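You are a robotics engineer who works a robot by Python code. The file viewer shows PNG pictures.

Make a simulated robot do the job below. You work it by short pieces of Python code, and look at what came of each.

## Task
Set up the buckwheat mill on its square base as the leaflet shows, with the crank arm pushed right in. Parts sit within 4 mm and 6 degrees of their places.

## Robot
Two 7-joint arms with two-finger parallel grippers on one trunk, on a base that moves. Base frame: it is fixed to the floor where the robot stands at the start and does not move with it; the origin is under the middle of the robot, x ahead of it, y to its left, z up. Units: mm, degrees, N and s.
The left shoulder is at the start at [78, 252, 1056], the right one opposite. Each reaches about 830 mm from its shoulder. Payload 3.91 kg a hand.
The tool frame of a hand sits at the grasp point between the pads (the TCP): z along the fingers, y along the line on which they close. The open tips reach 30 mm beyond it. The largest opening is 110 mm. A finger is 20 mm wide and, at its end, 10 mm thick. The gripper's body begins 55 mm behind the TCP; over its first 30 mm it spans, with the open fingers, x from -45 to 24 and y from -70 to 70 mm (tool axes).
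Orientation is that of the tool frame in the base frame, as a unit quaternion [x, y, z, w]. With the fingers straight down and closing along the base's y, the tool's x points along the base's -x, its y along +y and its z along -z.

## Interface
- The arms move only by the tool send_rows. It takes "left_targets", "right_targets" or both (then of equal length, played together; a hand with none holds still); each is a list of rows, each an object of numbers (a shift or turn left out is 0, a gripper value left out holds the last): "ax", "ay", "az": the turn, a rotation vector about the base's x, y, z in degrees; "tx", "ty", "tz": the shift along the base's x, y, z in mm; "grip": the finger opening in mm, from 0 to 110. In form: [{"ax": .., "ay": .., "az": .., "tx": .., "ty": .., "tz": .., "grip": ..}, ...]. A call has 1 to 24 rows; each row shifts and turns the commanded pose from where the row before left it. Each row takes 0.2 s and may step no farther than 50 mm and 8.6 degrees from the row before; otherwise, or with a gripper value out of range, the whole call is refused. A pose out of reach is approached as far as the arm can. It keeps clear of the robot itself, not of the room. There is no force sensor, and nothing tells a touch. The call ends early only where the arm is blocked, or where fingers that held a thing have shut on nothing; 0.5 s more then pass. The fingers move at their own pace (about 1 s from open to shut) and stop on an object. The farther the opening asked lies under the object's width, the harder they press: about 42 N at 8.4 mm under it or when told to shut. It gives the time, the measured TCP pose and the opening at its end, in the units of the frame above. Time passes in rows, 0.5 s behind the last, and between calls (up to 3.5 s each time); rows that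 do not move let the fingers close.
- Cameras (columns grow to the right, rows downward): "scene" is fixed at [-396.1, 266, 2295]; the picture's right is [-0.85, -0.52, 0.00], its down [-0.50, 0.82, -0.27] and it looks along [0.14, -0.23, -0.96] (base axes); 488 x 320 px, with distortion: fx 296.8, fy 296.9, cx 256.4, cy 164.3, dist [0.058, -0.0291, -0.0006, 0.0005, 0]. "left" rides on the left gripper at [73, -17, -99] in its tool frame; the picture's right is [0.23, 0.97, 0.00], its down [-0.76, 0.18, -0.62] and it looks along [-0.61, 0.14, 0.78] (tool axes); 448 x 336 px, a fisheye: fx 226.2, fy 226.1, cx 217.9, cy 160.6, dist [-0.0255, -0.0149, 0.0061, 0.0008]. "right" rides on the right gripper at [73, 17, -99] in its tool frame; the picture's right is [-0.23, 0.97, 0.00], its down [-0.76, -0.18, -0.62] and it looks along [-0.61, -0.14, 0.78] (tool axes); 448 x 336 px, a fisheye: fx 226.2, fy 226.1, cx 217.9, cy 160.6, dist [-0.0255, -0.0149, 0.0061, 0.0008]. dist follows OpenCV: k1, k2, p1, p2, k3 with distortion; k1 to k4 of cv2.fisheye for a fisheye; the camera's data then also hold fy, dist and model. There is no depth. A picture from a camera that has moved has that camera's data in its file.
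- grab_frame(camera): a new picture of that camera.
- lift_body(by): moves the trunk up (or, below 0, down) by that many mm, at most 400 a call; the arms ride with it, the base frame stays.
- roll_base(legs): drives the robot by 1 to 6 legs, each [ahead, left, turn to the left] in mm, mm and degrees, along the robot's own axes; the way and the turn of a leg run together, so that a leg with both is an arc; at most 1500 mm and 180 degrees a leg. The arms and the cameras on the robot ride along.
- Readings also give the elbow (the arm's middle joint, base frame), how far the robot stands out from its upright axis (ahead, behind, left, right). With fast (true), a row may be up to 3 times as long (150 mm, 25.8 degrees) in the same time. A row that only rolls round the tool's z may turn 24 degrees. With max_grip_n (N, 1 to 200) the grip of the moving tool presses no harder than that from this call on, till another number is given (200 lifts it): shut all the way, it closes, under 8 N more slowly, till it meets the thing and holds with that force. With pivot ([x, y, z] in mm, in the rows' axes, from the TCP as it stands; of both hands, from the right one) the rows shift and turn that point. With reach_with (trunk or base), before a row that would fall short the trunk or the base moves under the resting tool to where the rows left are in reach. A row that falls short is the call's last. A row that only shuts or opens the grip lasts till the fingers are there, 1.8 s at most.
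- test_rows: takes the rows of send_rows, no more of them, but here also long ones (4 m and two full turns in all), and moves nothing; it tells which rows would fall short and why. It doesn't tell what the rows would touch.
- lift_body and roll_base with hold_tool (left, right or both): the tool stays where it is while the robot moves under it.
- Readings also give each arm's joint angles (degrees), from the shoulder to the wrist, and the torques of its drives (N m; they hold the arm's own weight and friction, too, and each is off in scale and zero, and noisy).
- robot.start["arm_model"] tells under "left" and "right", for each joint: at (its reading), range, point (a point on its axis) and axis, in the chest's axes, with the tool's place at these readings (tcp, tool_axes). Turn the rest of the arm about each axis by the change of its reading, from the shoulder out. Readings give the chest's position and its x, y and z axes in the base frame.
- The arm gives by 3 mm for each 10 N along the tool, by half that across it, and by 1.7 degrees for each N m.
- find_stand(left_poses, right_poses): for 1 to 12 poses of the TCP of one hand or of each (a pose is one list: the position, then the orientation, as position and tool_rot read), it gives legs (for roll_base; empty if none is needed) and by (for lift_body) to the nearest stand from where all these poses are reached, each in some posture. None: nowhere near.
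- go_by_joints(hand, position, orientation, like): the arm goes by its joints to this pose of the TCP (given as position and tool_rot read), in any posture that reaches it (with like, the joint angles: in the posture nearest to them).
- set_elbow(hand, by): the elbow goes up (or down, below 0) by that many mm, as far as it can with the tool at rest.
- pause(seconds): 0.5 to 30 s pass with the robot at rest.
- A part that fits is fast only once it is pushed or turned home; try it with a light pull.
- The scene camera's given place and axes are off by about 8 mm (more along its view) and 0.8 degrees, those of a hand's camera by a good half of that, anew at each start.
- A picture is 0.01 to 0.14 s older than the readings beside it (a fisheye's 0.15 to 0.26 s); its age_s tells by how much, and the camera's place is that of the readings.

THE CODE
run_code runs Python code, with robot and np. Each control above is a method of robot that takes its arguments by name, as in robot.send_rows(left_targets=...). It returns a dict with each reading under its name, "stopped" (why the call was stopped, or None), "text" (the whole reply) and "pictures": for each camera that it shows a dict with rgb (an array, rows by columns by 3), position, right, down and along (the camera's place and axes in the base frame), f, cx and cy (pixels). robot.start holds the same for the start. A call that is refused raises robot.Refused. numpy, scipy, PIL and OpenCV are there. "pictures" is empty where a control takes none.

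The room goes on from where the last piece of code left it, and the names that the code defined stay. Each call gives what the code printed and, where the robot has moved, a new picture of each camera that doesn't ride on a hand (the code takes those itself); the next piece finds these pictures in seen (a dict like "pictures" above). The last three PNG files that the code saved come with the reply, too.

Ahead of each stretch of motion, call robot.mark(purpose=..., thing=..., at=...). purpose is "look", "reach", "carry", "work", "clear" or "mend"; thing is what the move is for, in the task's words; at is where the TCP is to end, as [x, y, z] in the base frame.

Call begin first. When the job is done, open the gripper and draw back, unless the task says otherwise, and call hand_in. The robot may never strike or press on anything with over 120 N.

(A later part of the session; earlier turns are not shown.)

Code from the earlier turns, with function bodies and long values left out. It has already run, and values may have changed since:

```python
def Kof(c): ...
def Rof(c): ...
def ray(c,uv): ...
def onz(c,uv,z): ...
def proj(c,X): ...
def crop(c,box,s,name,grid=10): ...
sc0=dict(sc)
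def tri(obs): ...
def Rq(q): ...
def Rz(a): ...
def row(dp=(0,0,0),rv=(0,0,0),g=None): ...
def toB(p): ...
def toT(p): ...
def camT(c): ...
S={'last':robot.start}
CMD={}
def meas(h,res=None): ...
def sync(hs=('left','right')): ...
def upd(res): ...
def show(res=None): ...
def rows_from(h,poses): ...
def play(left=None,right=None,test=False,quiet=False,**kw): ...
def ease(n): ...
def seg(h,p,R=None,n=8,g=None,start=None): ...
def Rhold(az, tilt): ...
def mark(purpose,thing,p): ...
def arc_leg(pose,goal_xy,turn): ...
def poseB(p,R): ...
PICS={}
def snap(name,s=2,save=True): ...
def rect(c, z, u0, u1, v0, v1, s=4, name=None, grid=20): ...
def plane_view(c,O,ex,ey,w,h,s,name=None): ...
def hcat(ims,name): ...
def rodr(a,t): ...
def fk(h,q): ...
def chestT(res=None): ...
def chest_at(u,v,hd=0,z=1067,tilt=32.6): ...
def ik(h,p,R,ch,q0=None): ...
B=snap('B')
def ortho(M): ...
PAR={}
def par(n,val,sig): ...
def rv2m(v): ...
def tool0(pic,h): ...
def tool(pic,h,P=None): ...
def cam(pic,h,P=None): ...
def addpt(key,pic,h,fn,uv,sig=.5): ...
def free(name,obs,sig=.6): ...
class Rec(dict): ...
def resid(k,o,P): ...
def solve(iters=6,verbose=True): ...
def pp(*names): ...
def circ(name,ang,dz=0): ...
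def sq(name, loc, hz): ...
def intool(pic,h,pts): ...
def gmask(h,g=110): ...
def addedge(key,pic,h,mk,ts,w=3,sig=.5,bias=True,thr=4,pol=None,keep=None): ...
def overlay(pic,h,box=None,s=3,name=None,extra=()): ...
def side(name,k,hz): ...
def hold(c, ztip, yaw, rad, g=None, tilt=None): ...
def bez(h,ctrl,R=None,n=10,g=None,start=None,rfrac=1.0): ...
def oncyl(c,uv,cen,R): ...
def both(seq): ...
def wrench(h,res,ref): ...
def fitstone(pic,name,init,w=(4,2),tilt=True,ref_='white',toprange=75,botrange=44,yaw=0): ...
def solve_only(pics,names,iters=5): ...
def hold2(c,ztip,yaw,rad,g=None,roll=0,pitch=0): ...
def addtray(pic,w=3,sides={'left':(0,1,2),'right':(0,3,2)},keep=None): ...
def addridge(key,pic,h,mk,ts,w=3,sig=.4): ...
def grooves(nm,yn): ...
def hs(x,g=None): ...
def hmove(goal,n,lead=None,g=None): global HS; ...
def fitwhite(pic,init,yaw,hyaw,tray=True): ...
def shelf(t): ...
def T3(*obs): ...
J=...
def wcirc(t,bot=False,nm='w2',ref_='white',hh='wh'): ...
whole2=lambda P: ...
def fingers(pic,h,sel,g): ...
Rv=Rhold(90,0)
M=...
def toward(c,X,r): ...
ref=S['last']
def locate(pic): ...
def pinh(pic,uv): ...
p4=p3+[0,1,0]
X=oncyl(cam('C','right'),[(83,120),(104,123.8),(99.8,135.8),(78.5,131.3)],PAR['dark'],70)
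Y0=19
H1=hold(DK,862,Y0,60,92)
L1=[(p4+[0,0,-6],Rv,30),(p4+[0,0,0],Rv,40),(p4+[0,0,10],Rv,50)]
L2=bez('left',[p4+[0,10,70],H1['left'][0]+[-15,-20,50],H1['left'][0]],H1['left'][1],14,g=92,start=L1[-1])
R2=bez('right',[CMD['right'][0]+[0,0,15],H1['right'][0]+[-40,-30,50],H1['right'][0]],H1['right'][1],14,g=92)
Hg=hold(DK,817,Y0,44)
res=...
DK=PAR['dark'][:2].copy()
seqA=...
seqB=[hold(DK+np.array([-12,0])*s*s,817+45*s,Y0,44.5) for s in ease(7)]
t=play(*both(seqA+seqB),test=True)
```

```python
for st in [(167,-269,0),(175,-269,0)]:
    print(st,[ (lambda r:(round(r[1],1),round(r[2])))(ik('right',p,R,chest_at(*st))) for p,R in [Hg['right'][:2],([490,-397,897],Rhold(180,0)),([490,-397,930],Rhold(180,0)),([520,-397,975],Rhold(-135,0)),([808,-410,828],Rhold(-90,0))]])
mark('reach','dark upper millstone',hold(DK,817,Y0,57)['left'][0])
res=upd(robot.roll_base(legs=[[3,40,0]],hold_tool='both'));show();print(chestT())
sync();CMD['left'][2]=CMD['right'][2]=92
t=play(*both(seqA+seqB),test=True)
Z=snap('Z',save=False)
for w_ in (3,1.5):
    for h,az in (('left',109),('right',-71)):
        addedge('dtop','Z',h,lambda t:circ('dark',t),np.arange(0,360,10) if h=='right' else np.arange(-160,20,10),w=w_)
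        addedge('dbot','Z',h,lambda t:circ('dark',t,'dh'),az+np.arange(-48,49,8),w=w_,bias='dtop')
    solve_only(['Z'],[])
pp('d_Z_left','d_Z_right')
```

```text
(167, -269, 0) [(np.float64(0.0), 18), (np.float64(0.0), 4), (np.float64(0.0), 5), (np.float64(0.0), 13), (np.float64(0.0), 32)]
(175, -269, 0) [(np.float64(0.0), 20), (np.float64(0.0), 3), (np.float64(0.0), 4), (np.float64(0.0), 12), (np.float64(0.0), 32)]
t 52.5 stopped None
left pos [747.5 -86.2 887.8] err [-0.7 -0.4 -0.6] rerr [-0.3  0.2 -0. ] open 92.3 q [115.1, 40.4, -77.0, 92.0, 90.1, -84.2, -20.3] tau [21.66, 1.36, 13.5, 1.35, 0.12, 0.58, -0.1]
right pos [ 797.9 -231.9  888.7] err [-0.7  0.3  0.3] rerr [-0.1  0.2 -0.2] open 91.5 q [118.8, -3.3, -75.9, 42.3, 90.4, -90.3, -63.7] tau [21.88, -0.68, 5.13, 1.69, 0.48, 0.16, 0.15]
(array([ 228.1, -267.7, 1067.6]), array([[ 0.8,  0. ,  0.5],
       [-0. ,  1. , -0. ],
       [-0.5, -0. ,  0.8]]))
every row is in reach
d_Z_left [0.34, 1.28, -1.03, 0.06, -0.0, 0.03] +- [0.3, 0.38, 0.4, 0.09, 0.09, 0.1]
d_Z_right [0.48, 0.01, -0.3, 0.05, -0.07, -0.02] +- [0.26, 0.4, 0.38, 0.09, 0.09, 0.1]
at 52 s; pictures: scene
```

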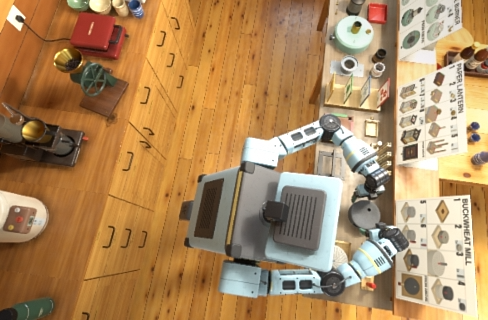

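```python
ref=S['last']
res=play(*both(seqA))
for h in ('left','right'):print(h,wrench(h,res,ref))
a1=snap('a1')
```

```text
t 55.5 stopped None
left pos [750.4 -90.4 843.8] err [-2.7 10.1  0.4] rerr [ 1.6  0.8 -0.5] open 79.1 q [111.2, 38.6, -78.4, 90.2, 86.2, -82.1, -21.2] tau [23.11, -7.4, 17.14, 3.09, 1.27, 5.53, 0.32]
right pos [ 797.  -229.9  842.8] err [  3.6 -12.2  -0.6] rerr [-1.6 -0.3  0.3] open 78.2 q [115.0, -4.9, -77.0, 40.3, 87.0, -87.6, -65.3] tau [20.11, -14.05, 7.74, 8.69, 4.5, 2.12, 0.76]
left [ 10.3 -18.4  -1.9  -1.2  -0.3   0.4]
right [-12.9  19.   -0.1   0.6  -0.9  -0.8]
at 55 s; pictures: scene, l.png, r.png
```

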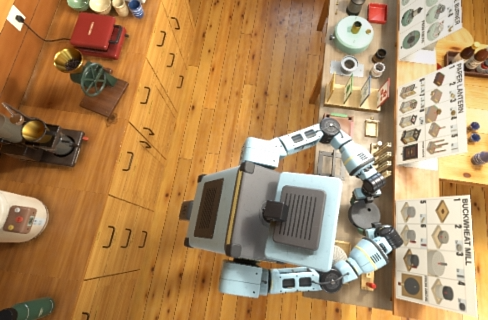

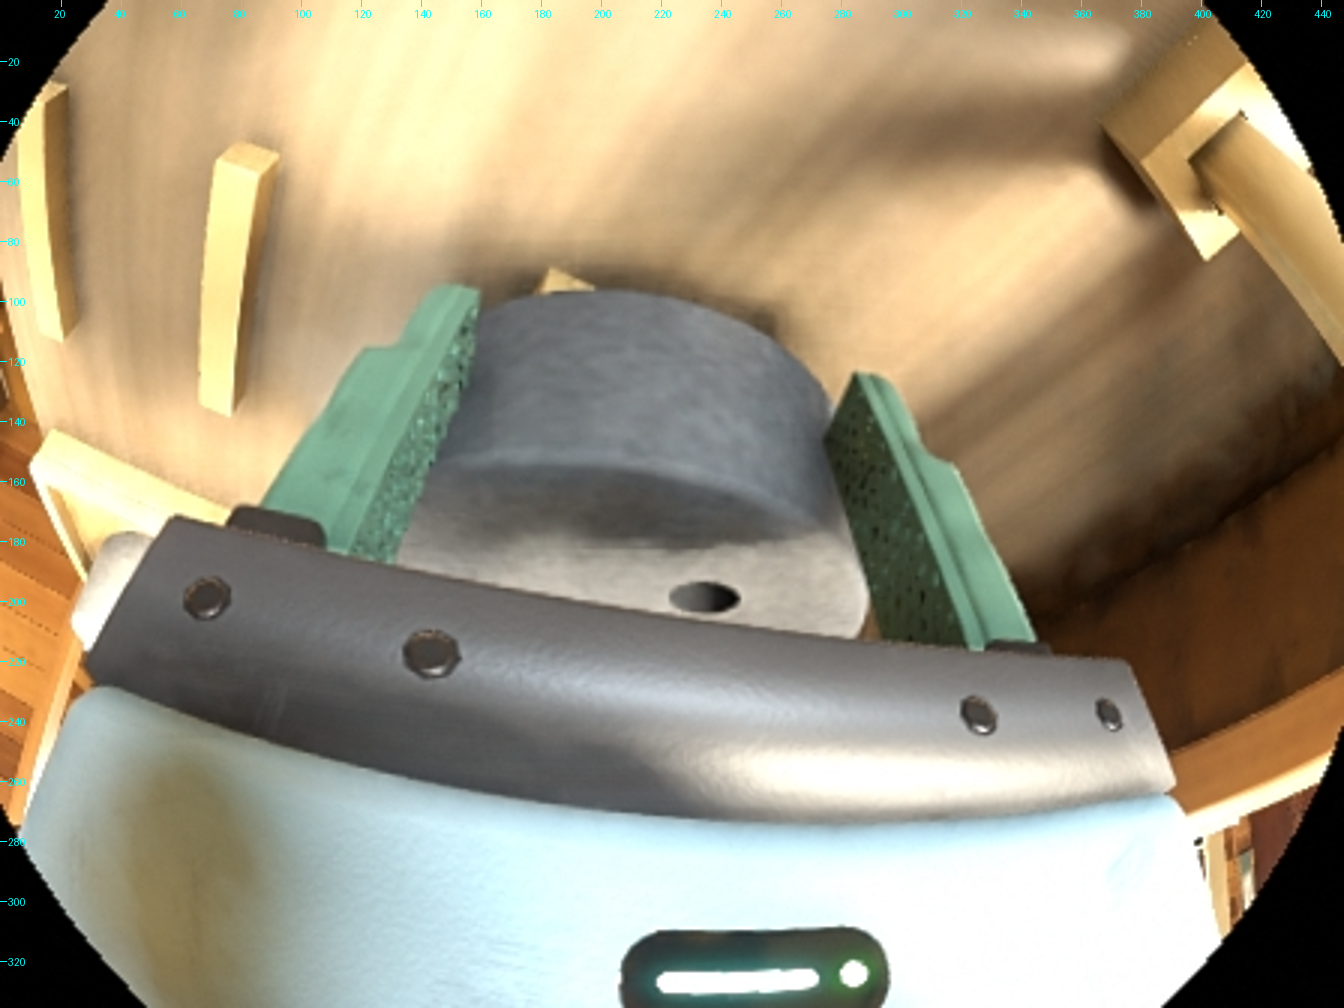

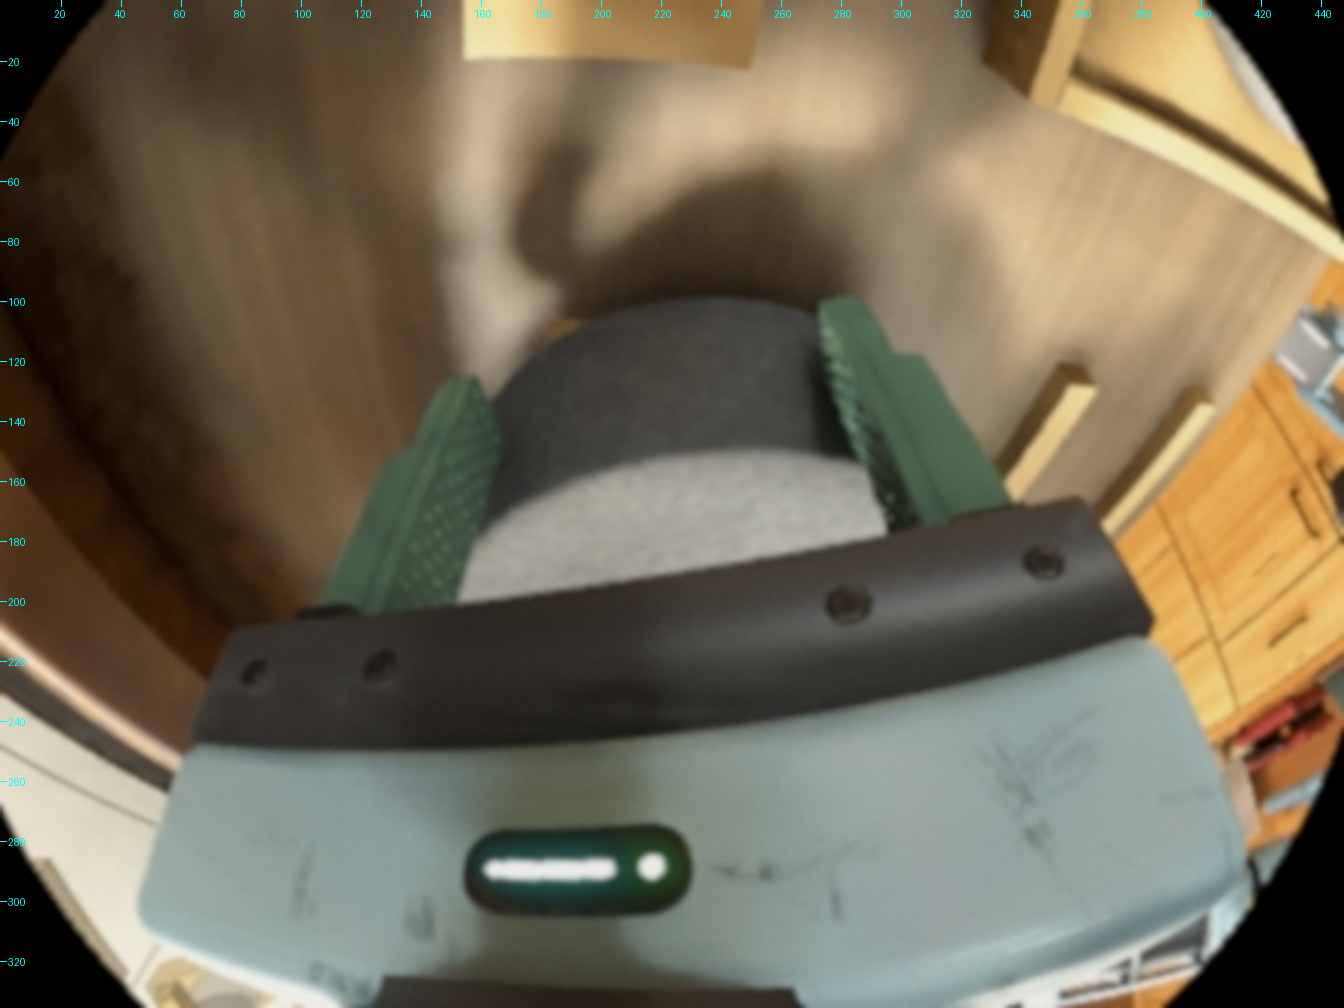

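```python
RAD=43.5
seqB=[hold(DK,817,Y0,RAD,75)]+[hold(DK+np.array([-12,0])*s*s,817+45*s,Y0,RAD) for s in ease(7)]
mark('carry','dark upper millstone',hold(PAR['w2'],872,Y0-55.3,57)['left'][0])
res=play(*both(seqB))
for h in ('left','right'):print(h,wrench(h,res,ref))
a2=snap('a2')
HS=np.array([DK[0]-12,DK[1],862,Y0,RAD,0,0])
```

```text
t 57.5 stopped None
left pos [739.5 -91.4 879.3] err [-1.9 10.2 -9.1] rerr [2.2 1.  0. ] open 76.9 q [115.1, 39.6, -77.9, 93.5, 88.6, -85.7, -17.9] tau [29.2, -7.76, 24.99, 3.81, 2.19, 6.49, 0.23]
right pos [ 787.6 -229.4  882.1] err [  6.4 -12.6  -6.3] rerr [-2.  -0.6 -0.5] open 77.2 q [117.4, -2.3, -75.2, 47.8, 87.2, -91.1, -59.3] tau [24.85, -16.27, 11.37, 9.92, 5.38, 3.07, 0.51]
left [  8.2 -18.6  15.8  -2.   -0.1   0.2]
right [-13.   22.2   9.2   0.9  -0.6  -0.6]
at 57 s; pictures: scene, l.png, r.png
```

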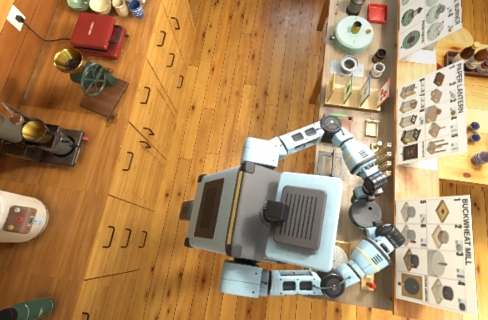

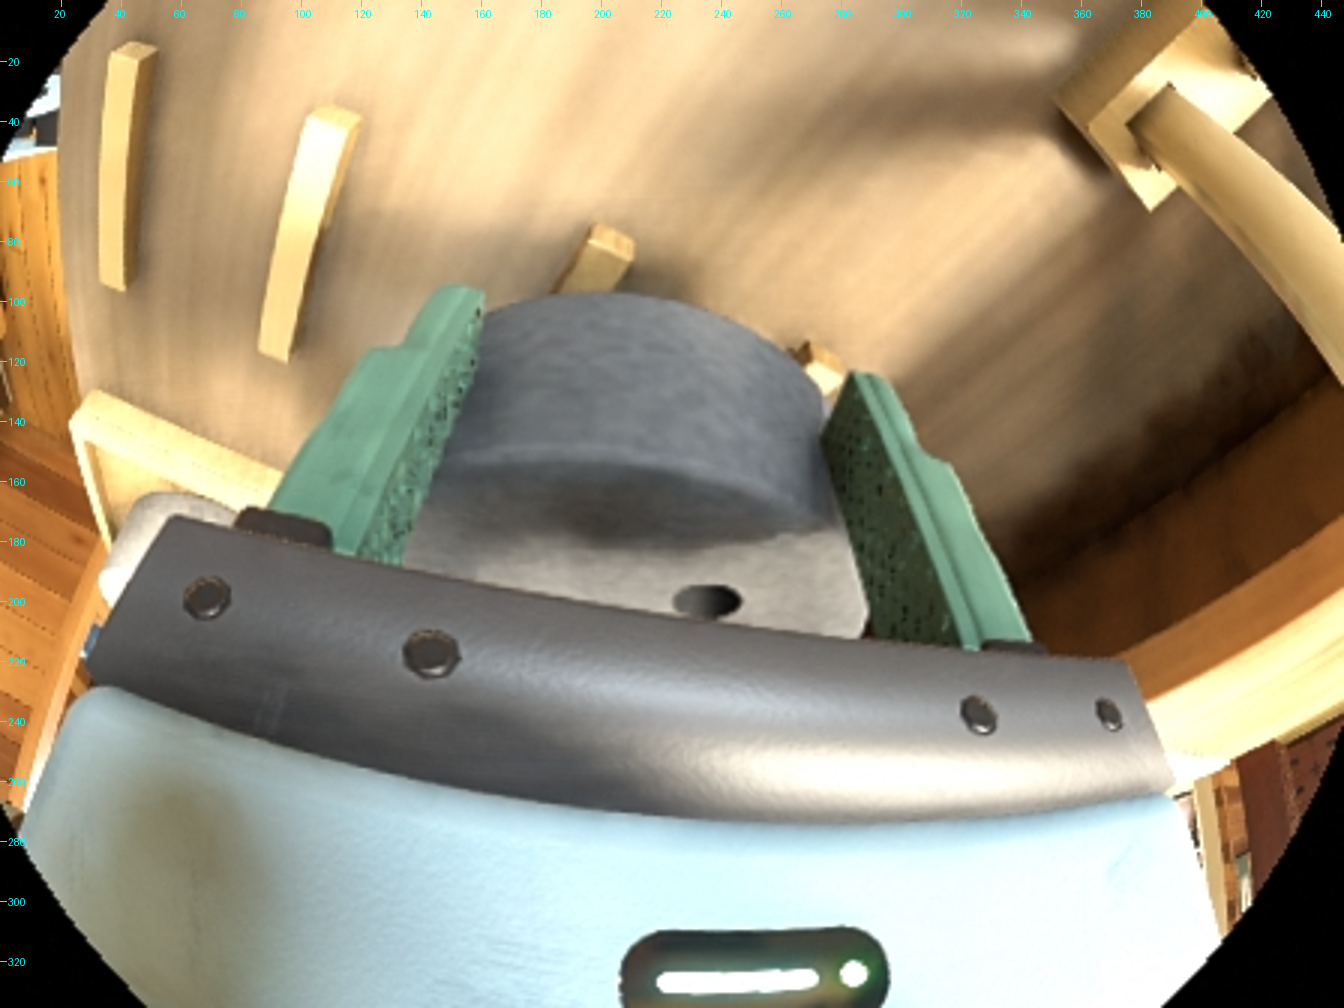

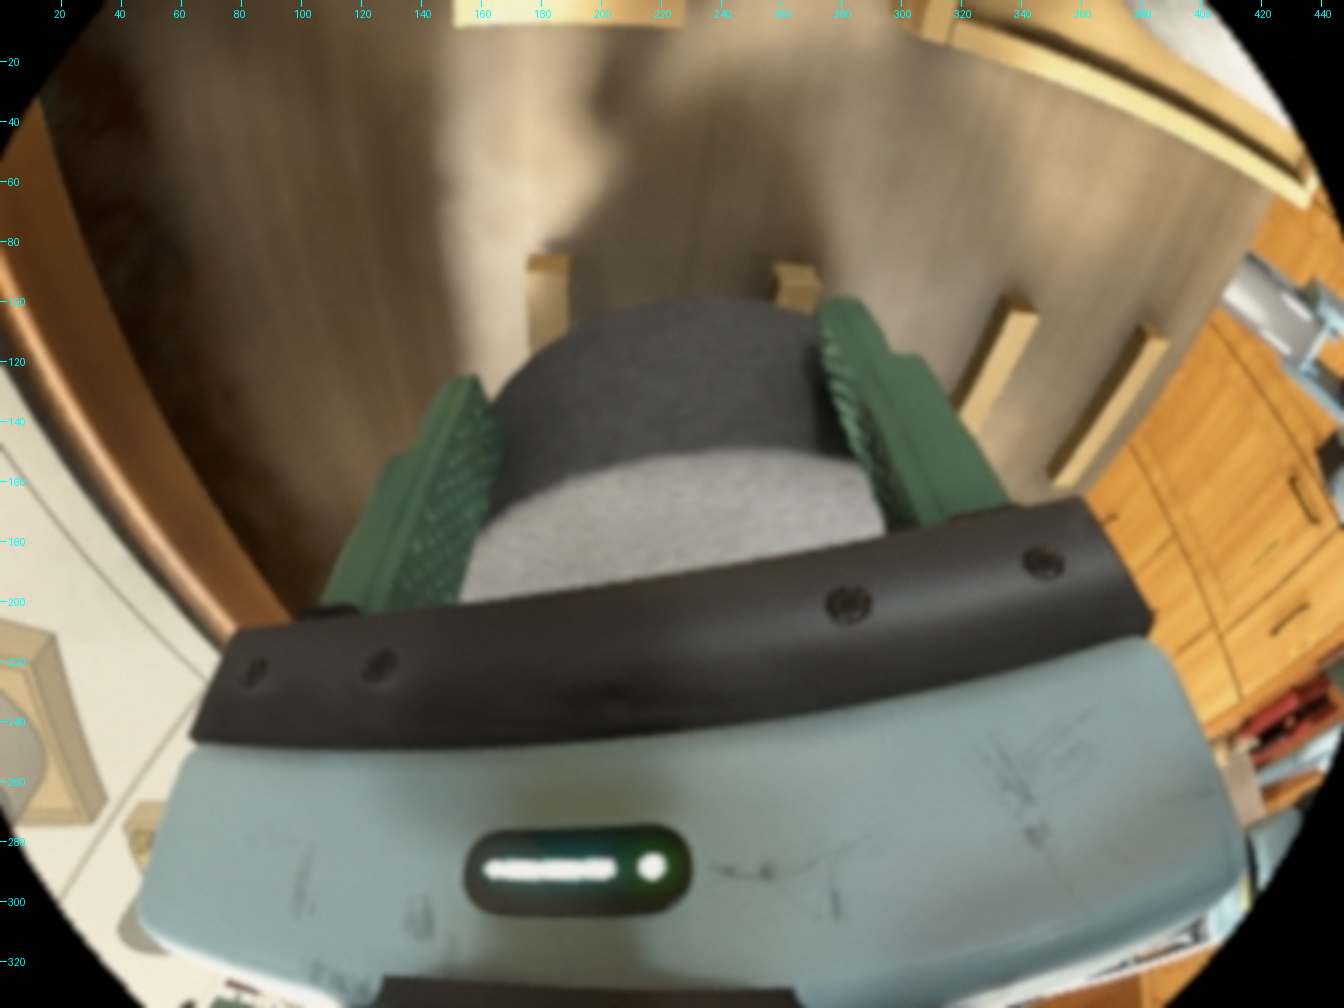

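```python
goal=np.array([PAR['w2'][0]-1.7,PAR['w2'][1]-.5,904,Y0-55.1,RAD,.6,-.4])
seq=[]
for s in ease(20):
    x=HS+(goal-HS)*s; x[2]=862+(904-862)*(1-(1-s)**3)+8*np.sin(np.pi*s); seq.append(hs(x))
t=play(*both(seq),test=True)
if 'every row' in t['text']:
    HS=goal
    res=play(*both(seq));a3=snap('a3')
```

```text
every row is in reach
t 62.0 stopped None
left pos [ 674.3 -337.4  924.7] err [ 8.9 11.4 -6.5] rerr [ 2.5 -1.3  0.6] open 76.9 q [121.2, 3.1, -78.4, 76.2, 95.3, -94.1, -51.5] tau [23.46, -11.99, 23.13, 7.31, 6.53, 5.16, 0.01]
right pos [ 589.9 -455.9  922.3] err [-3.7 -8.7 -7.3] rerr [-2.3  1.7 -0.2] open 77.3 q [113.6, 53.6, -69.1, 130.2, 89.9, -91.9, 21.6] tau [19.09, -7.23, 13.04, -1.54, -2.01, 6.67, 0.22]
at 62 s; pictures: scene, l.png, r.png
```

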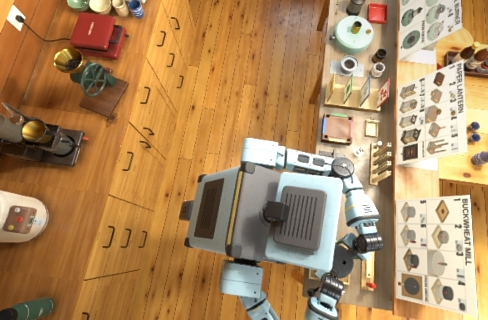

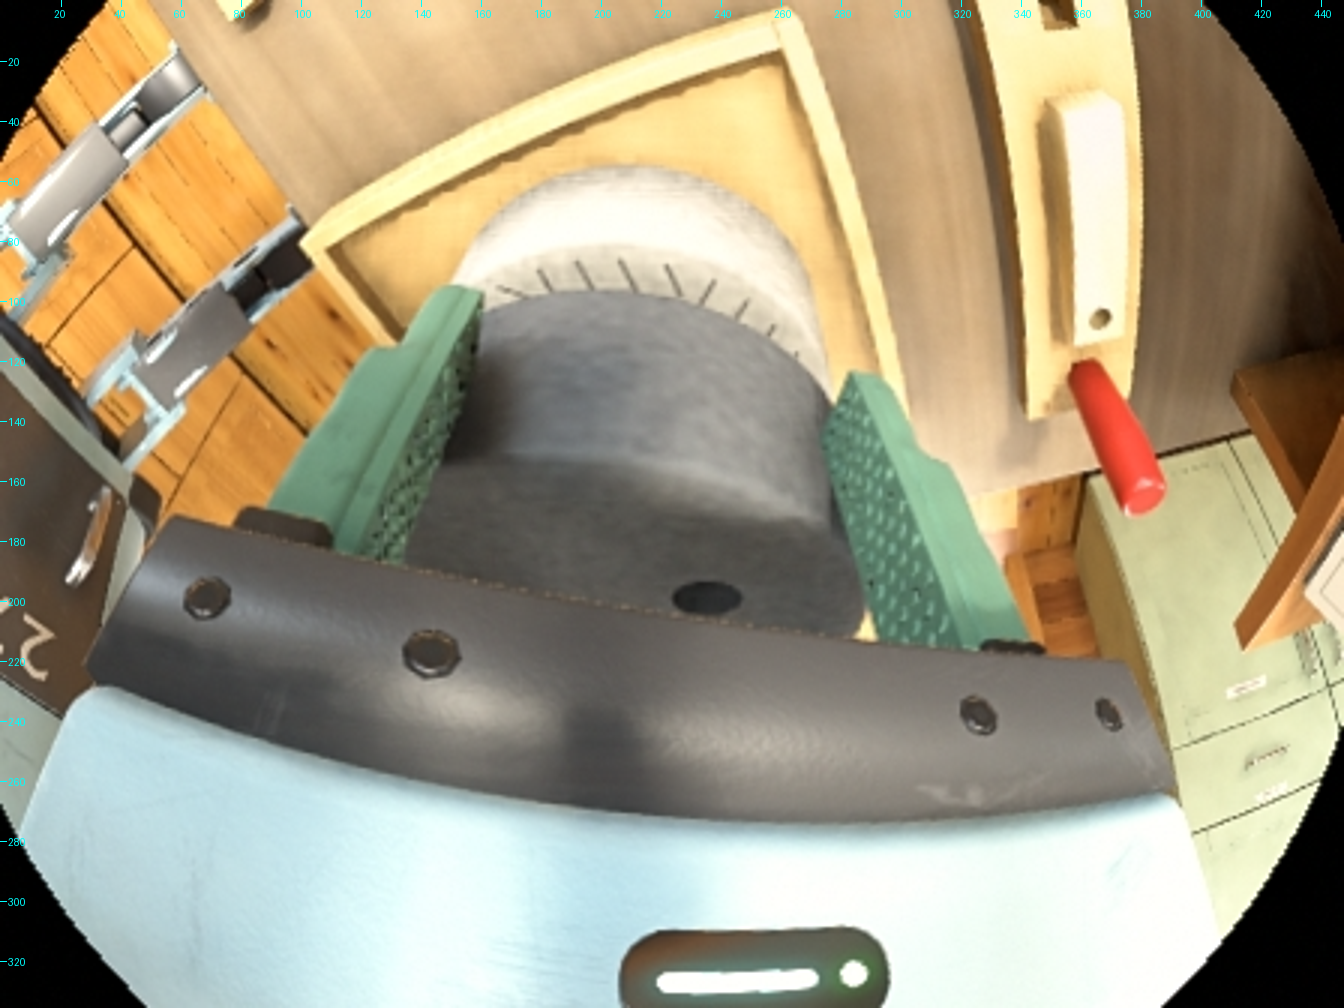

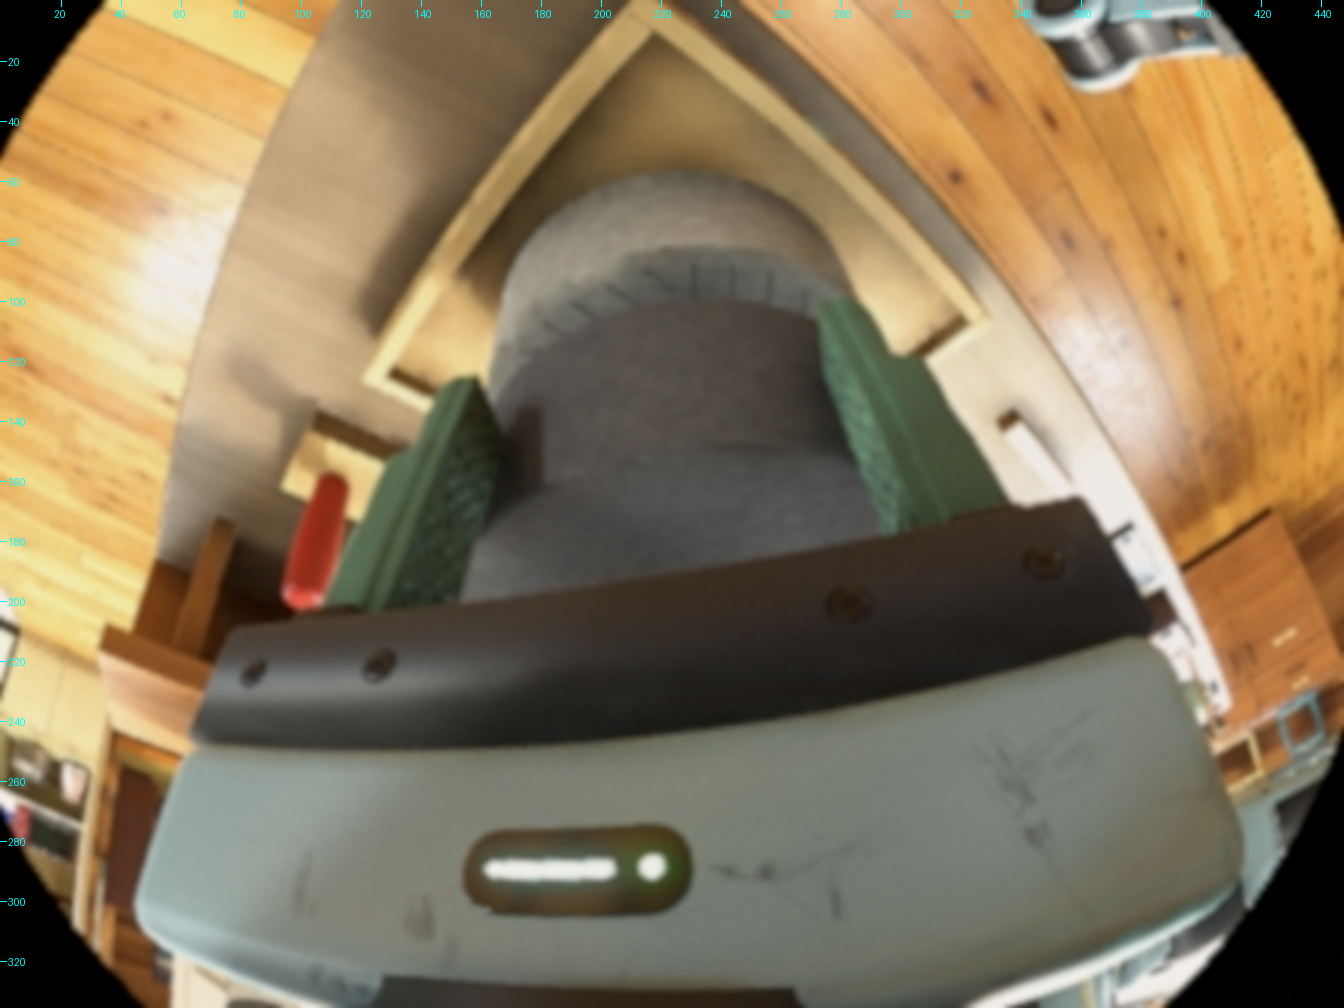

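```python
def tips(pic):
    out=[]
    for h in ('left','right'):
        p,Rm=tool(pic,h);g=PICS[pic]['res'][h+'_opening']
        out+=list(p+np.array([[-10,-g/2,30],[-10,g/2,30]])@Rm.T)
    out=np.array(out);c=out.mean(0);co=np.linalg.lstsq(np.c_[out[:,:2]-c[:2]],out[:,2]-c[2],rcond=None)[0]
    return c,np.degrees([co[1],-co[0]])
def fitdark(pic,hyaw,ws=(3,2)):
    for w_ in (3,2):
        for h,az in (('left',90+hyaw),('right',-90+hyaw)):
            addedge('wbot',pic,h,lambda t:wcirc(t,True),az+np.arange(-48,49,6),w=w_,bias='w')
            for k in ((0,1) if h=='left' else (2,3)): addedge('rimin%d'%k,pic,h,lambda t:side('tray',k,'rimin')(t),np.linspace(.08,.92,10),w=w_,bias='rimin')
        solve_only([pic],[])
    c,tl=tips(pic);print('tips centre',c,'tilt',tl)
    nm='k_'+pic;par(nm,[c[0],c[1],c[2]+23.5,tl[0],tl[1]],[5,5,3,.7,.7])
    for w_ in ws:
        for h,az in (('left',90+hyaw),('right',-90+hyaw)):
            addedge('kbot',pic,h,lambda t:wcirc(t,True,nm,'dark','dh'),az+np.arange(-36,37,3),w=w_,bias='k',thr=3)
        solve_only([pic],[nm])
    x=PAR[nm];b=x[:3]+rv2m(np.array([x[3],x[4],0]))@[0,0,-PAR['dh'][0]]
    pp(nm,'d_%s_left'%pic,'d_%s_right'%pic);print('bottom centre',b,'minus lower top',b-PAR['w2'][:3]);return b
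print('at pick-up',tips('a1'),PAR['dark'])
b=fitdark('a3',-36)
f=onz(cam('a3','left'),(235.4,198.7),PAR['k_a3'][2]+1);print(f-PAR['k_a3'][:3],np.degrees(np.arctan2(f[1]-PAR['k_a3'][1],f[0]-PAR['k_a3'][0])))
overlay('a3','left',(90,0,330,220),5,'l.png');overlay('a3','right',(100,0,340,220),5,'r.png');
```

```text
at pick-up (array([ 773.7, -160.3,  816.1]), array([0. , 0.3])) [ 773.3 -159.1  841.    69.5]
tips centre [ 632.  -396.4  896.5] tilt [ 0.8 -0.2]
k_a3 [632.25, -397.05, 920.21, 0.62, -0.11] +- [0.31, 0.31, 0.48, 0.58, 0.61]
d_a3_left [0.45, 0.3, -0.24, 0.04, 0.02, -0.02] +- [0.27, 0.31, 0.54, 0.09, 0.09, 0.08]
d_a3_right [-1.16, 0.31, -0.29, -0.0, 0.02, -0.01] +- [0.29, 0.3, 0.54, 0.09, 0.09, 0.08]
bottom centre [ 632.3 -396.5  870.3] minus lower top [ 0.9  0.7 24.7]
[32.2  6.6  1. ] 11.526174840396179
at 62 s; pictures: l.png, r.png
```

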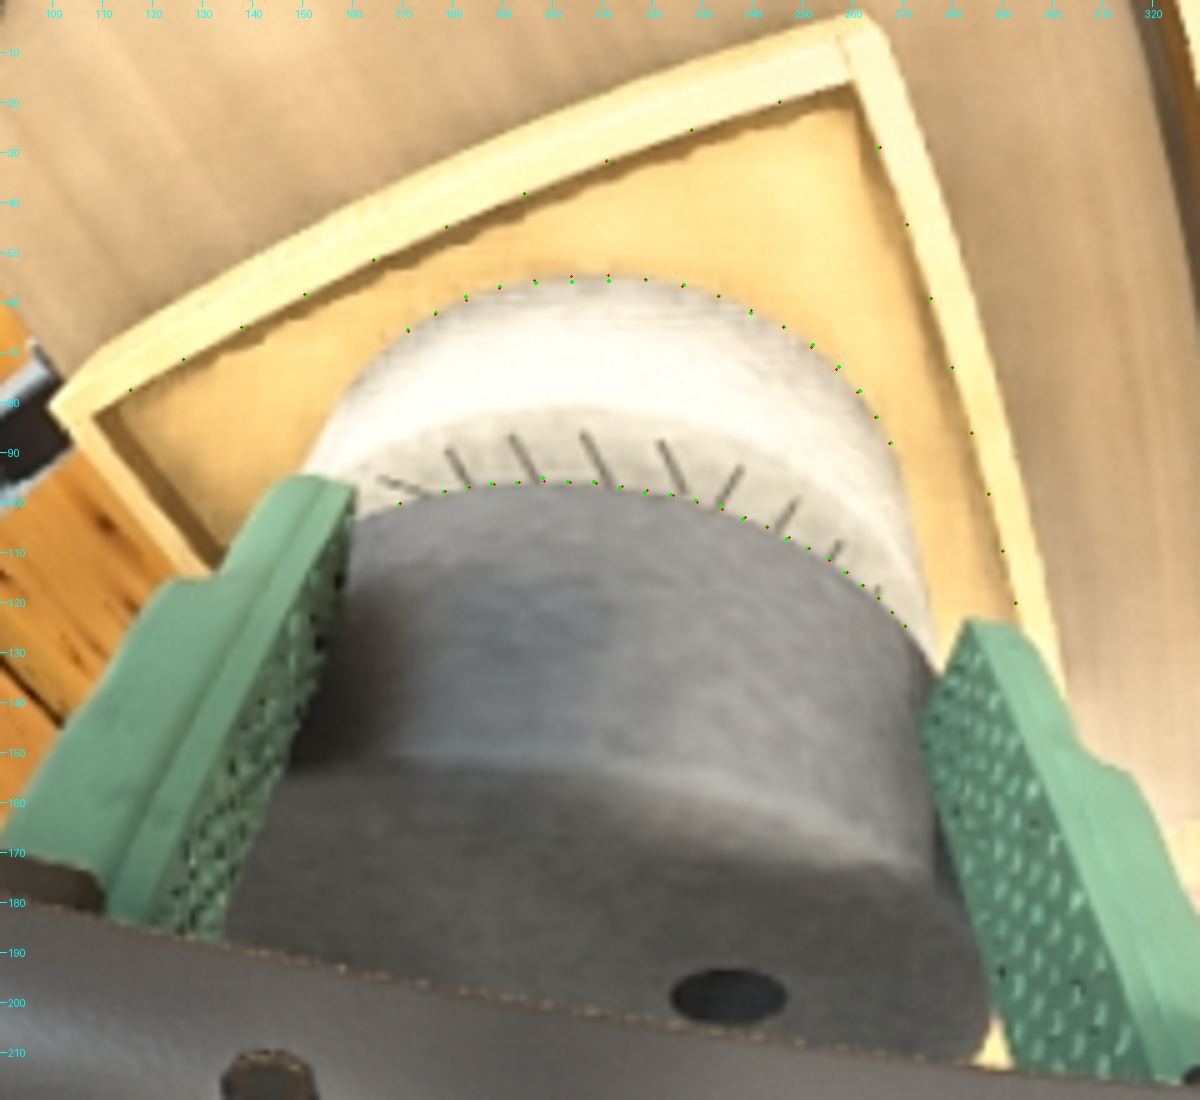

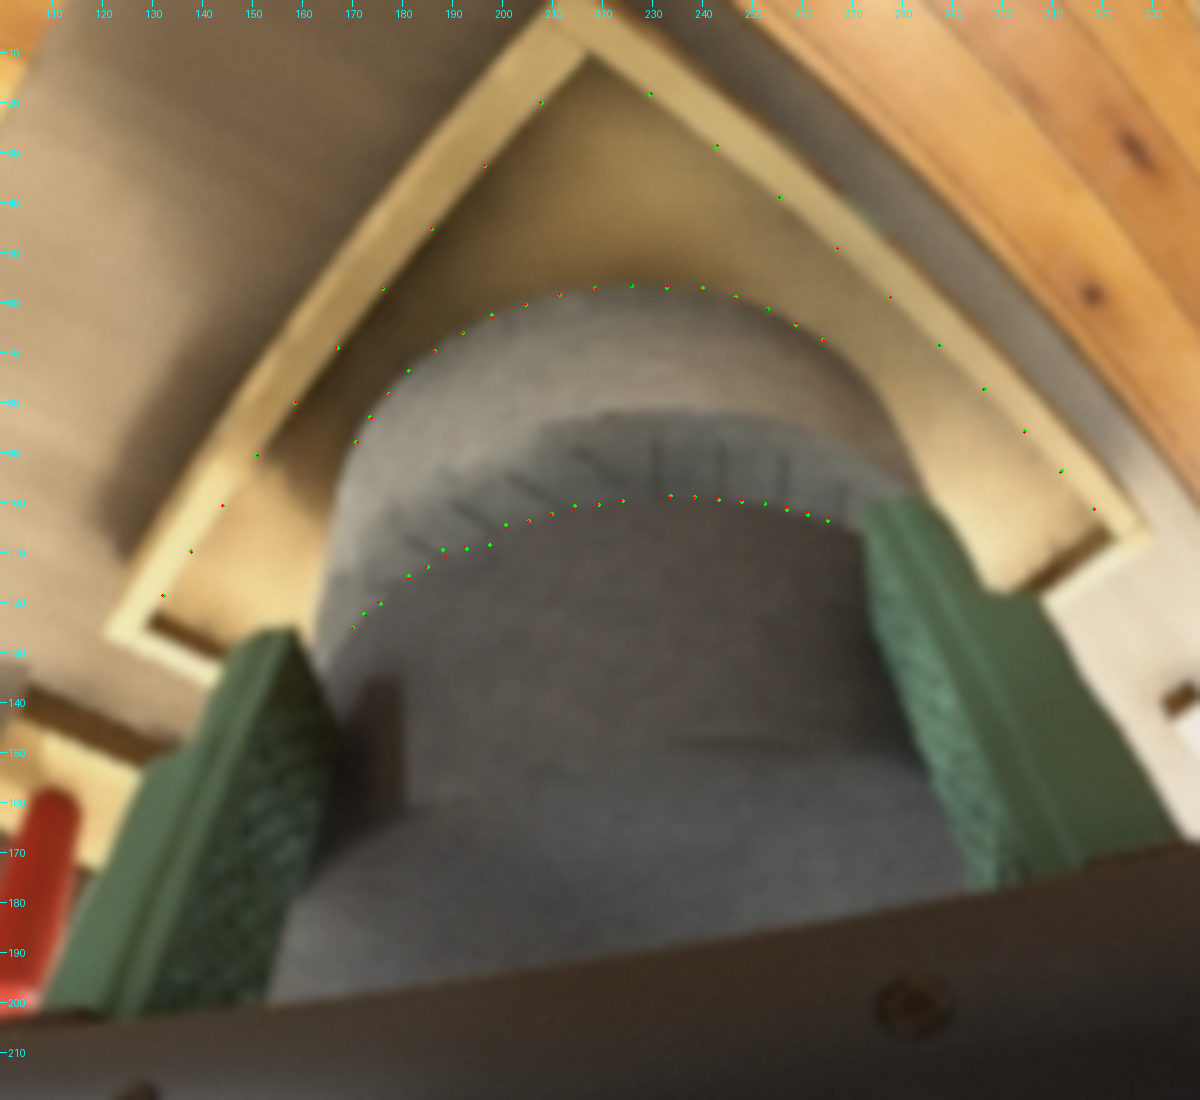

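```python
f=onz(cam('a3','left'),(235.4,198.7),PAR['k_a3'][2]-3.4);print(f-PAR['k_a3'][:3],np.degrees(np.arctan2(f[1]-PAR['k_a3'][1],f[0]-PAR['k_a3'][0])))
seq=hmove(HS+[-.9,-.5,-16,0,0,-.6,0],8,lead=.25)
res=play(*both(seq))
sag=np.mean([meas(h)[0][2]-CMD[h][0][2] for h in CMD]);print('sag',sag)
if sag<-4.5 and not res['stopped']:
    res=play(*both(hmove(HS+[0,0,-20,0,0,0,0],7)))
a4=snap('a4');b=fitdark('a4',-36)
```

```text
[29.7 -0.6 -3.4] -1.2468950998867596
t 63.9 stopped None
left pos [ 674.  -338.2  907.5] err [ 9.5 10.8 -7.1] rerr [ 2.5 -1.3  0.3] open 77.0 q [119.5, 3.5, -78.9, 77.1, 94.1, -92.7, -51.8] tau [23.65, -12.69, 22.88, 7.06, 6.5, 5.21, 0.06]
right pos [ 587.8 -456.2  909.9] err [-4.9 -8.8 -4.2] rerr [-2.3  1.6 -0.3] open 77.3 q [111.9, 53.7, -70.2, 130.9, 87.5, -91.1, 22.0] tau [18.92, -6.69, 13.57, -0.93, -1.86, 6.82, 0.17]
sag -5.68894124209163
t 65.6 stopped None
left pos [ 675.8 -337.   900.6] err [11.3 12.   6. ] rerr [ 1.7 -1.5  0.4] open 77.0 q [118.1, 4.0, -79.0, 77.4, 93.1, -91.5, -52.3] tau [11.14, -13.26, 11.34, 7.51, 6.28, 4.64, 0.05]
right pos [ 586.8 -455.3  901.5] err [-5.9 -7.8  7.4] rerr [-1.5  0.4 -0.4] open 77.3 q [110.2, 54.6, -70.4, 131.6, 85.1, -89.4, 21.6] tau [9.11, -6.95, 5.56, -0.34, -1.21, 6.03, 0.28]
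tips centre [ 631.  -396.3  873. ] tilt [-0.7 -0.3]
k_a4 [631.18, -396.39, 896.98, -0.41, -0.45] +- [0.29, 0.29, 0.44, 0.57, 0.59]
d_a4_left [-0.63, 1.0, -0.45, 0.05, 0.04, -0.01] +- [0.25, 0.3, 0.53, 0.1, 0.09, 0.08]
d_a4_right [-0.24, -0.28, -0.32, -0.01, 0.01, -0.0] +- [0.27, 0.28, 0.53, 0.1, 0.1, 0.08]
bottom centre [ 631.6 -396.7  847.1] minus lower top [0.2 0.5 1.5]
at 66 s; pictures: scene, l.png, r.png
```

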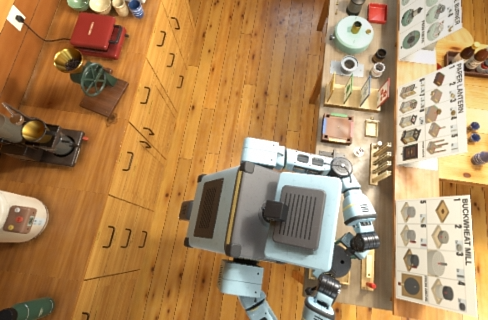

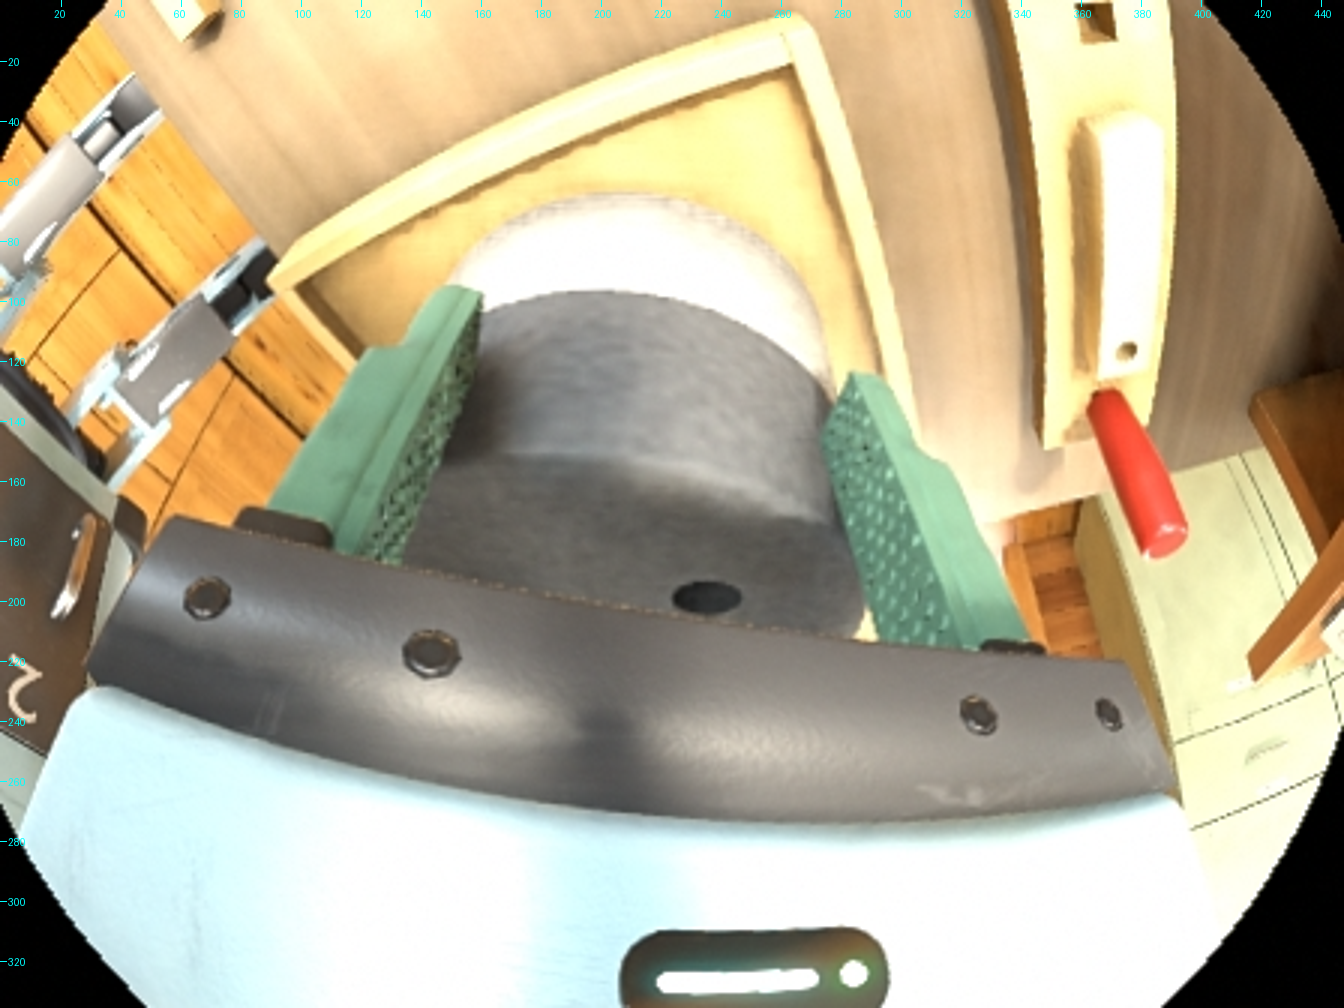

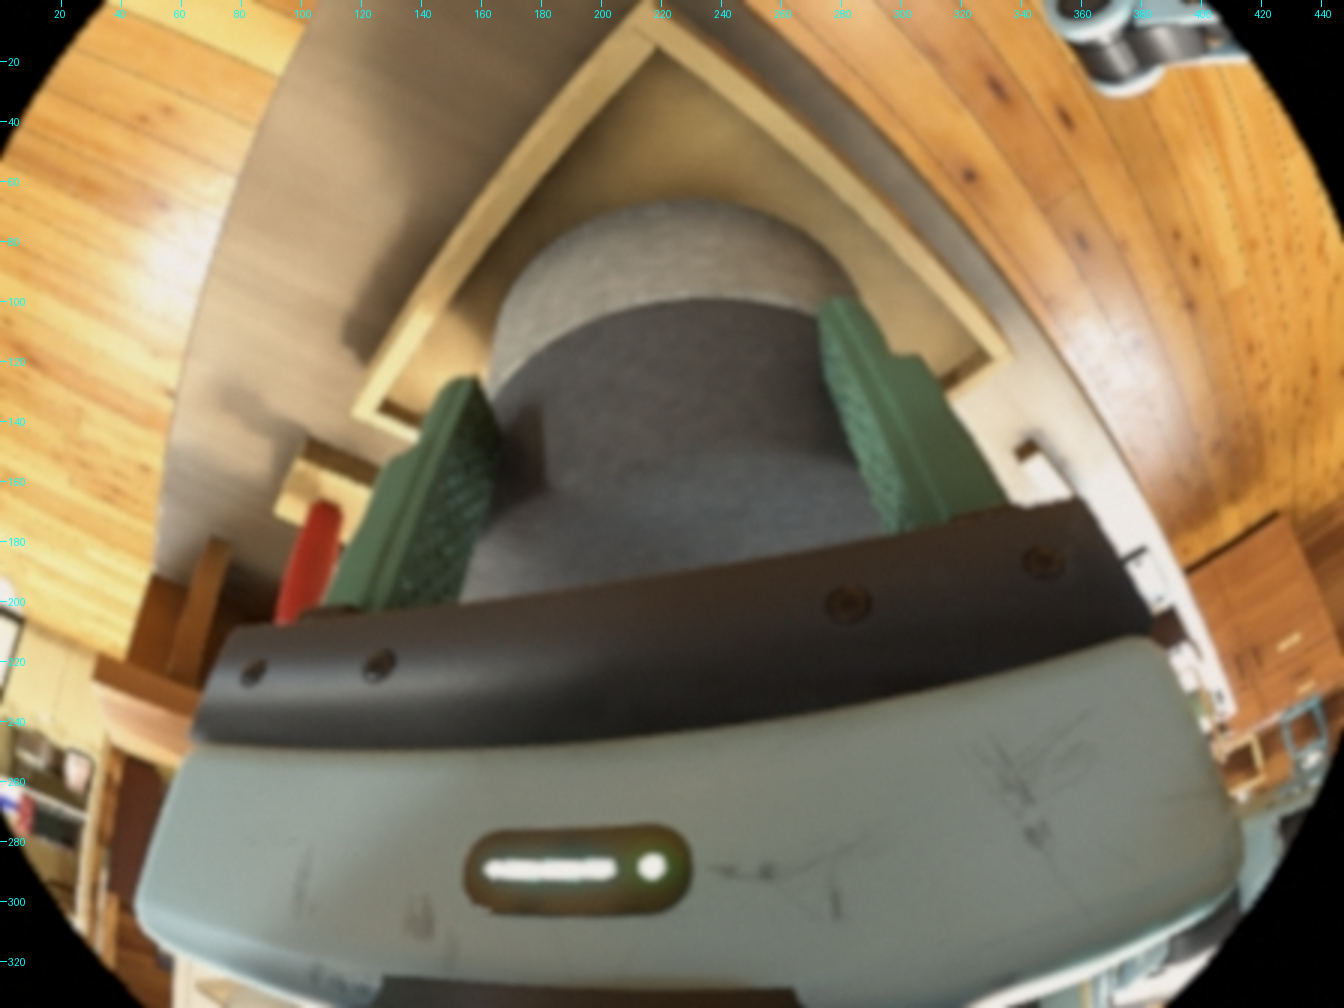

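```python
hcat([crop(a3['left'],(335,20,395,180),7,None),crop(M['left'],(320,70,400,230),7,None),crop(J['right'],(60,90,130,190),7,None)],'l.png')
```

```text
at 66 s; pictures: l.png
```

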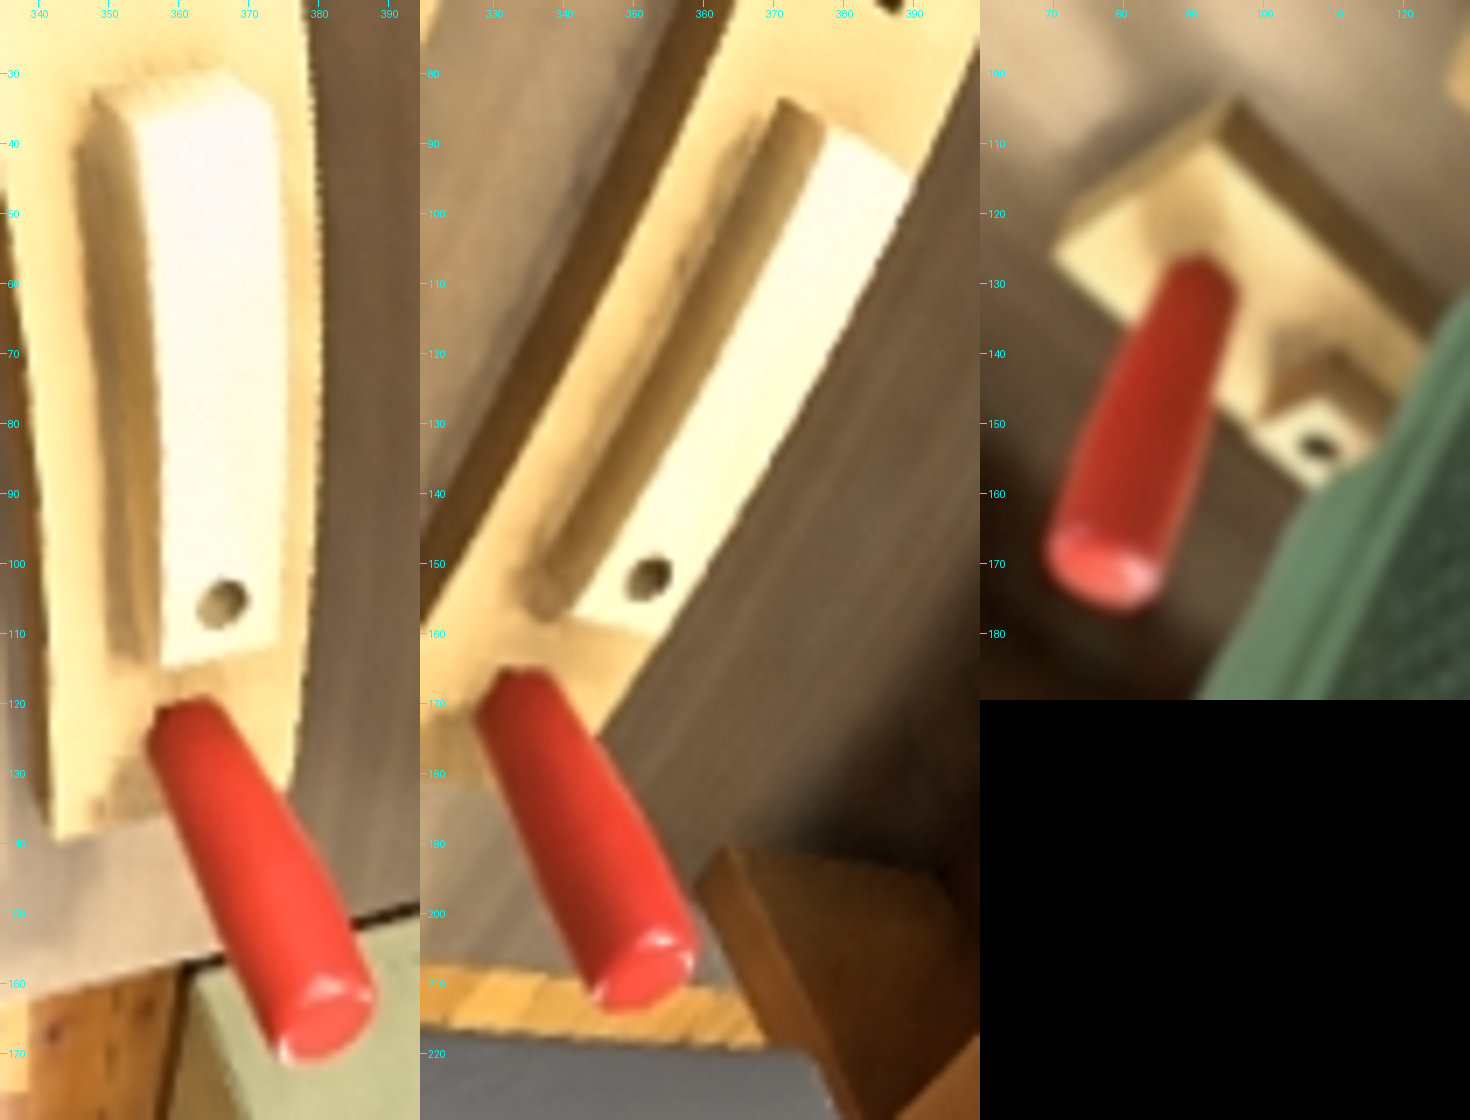

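```python
addpt('crankhole','a3','left',lambda P:P['crankhole'],(366.2,105.8),.5)
free('htop',[('a3','left',(381.2,166.5)),('M','left',(351.5,209)),('J','right',(77.3,172.7)),('B','right',(78,104.8))],.7)
solve_only(['a3','M','J','G','A','B','S'],['crankhole','htop']);pp('crankhole','htop','rackFL','rackBL')
zt=PAR['crankhole'][2]
print(onz(cam('a3','left'),[(353.5,36.5),(373.3,33.5),(374.5,111.3),(357.6,114.8)],zt))
print(onz(cam('M','left'),[(378,86.7),(390,95),(354,160.5),(340.8,157)],zt))
print(onz(cam('J','left'),[(205,136.5),(233,141)],zt),onz(cam('J','left'),[(206.5,126.5),(232.5,131)],zt-16))
print(onz(cam('J','right'),[(97.7,151),(107.3,146)],zt))
print('hole',onz(cam('a3','left'),[(362.6,106),(369.8,105.6),(366.2,102.2),(366.2,109.4)],zt))
c=cam('a3','left');ht=PAR['htop']
for a,b_,z in [((373.3,167),(388,160),870),((364,146),(379.5,141),838),((355.5,126),(366,121),798)]:
    print('handle dia',z,np.linalg.norm(np.diff(ray(c,[a,b_]),axis=0))*np.linalg.norm(c['position']-[ht[0],ht[1],z]),proj(c,[ht[0],ht[1],z]))
```

```text
crankhole [812.06, -432.5, 809.33] +- [0.47, 0.38, 0.46]
htop [811.65, -474.07, 867.68] +- [0.78, 0.61, 0.65]
rackFL [782.92, -289.55, 792.32] +- [0.58, 0.45, 0.82]
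rackBL [839.43, -288.4, 792.91] +- [0.88, 0.55, 1.06]
[[ 798.7 -343.6  809.3]
 [ 822.3 -342.6  809.3]
 [ 825.2 -443.9  809.3]
 [ 800.5 -443.9  809.3]]
[[ 797.9 -343.5  809.3]
 [ 822.2 -344.6  809.3]
 [ 824.2 -444.3  809.3]
 [ 799.5 -444.4  809.3]]
[[ 799.8 -344.3  809.3]
 [ 822.7 -343.3  809.3]] [[ 800.3 -344.3  793.3]
 [ 823.2 -343.5  793.3]]
[[ 822.8 -445.1  809.3]
 [ 800.2 -445.7  809.3]]
hole [[ 807.  -431.8  809.3]
 [ 817.4 -433.3  809.3]
 [ 811.9 -427.1  809.3]
 [ 812.5 -438.1  809.3]]
handle dia 870 20.353065394229784 [[381.1 168.3]]
handle dia 838 21.891605978017115 [[371.9 147.3]]
handle dia 798 16.868474960045365 [[360.8 124.9]]
at 66 s; pictures: none, as the robot has not moved
```

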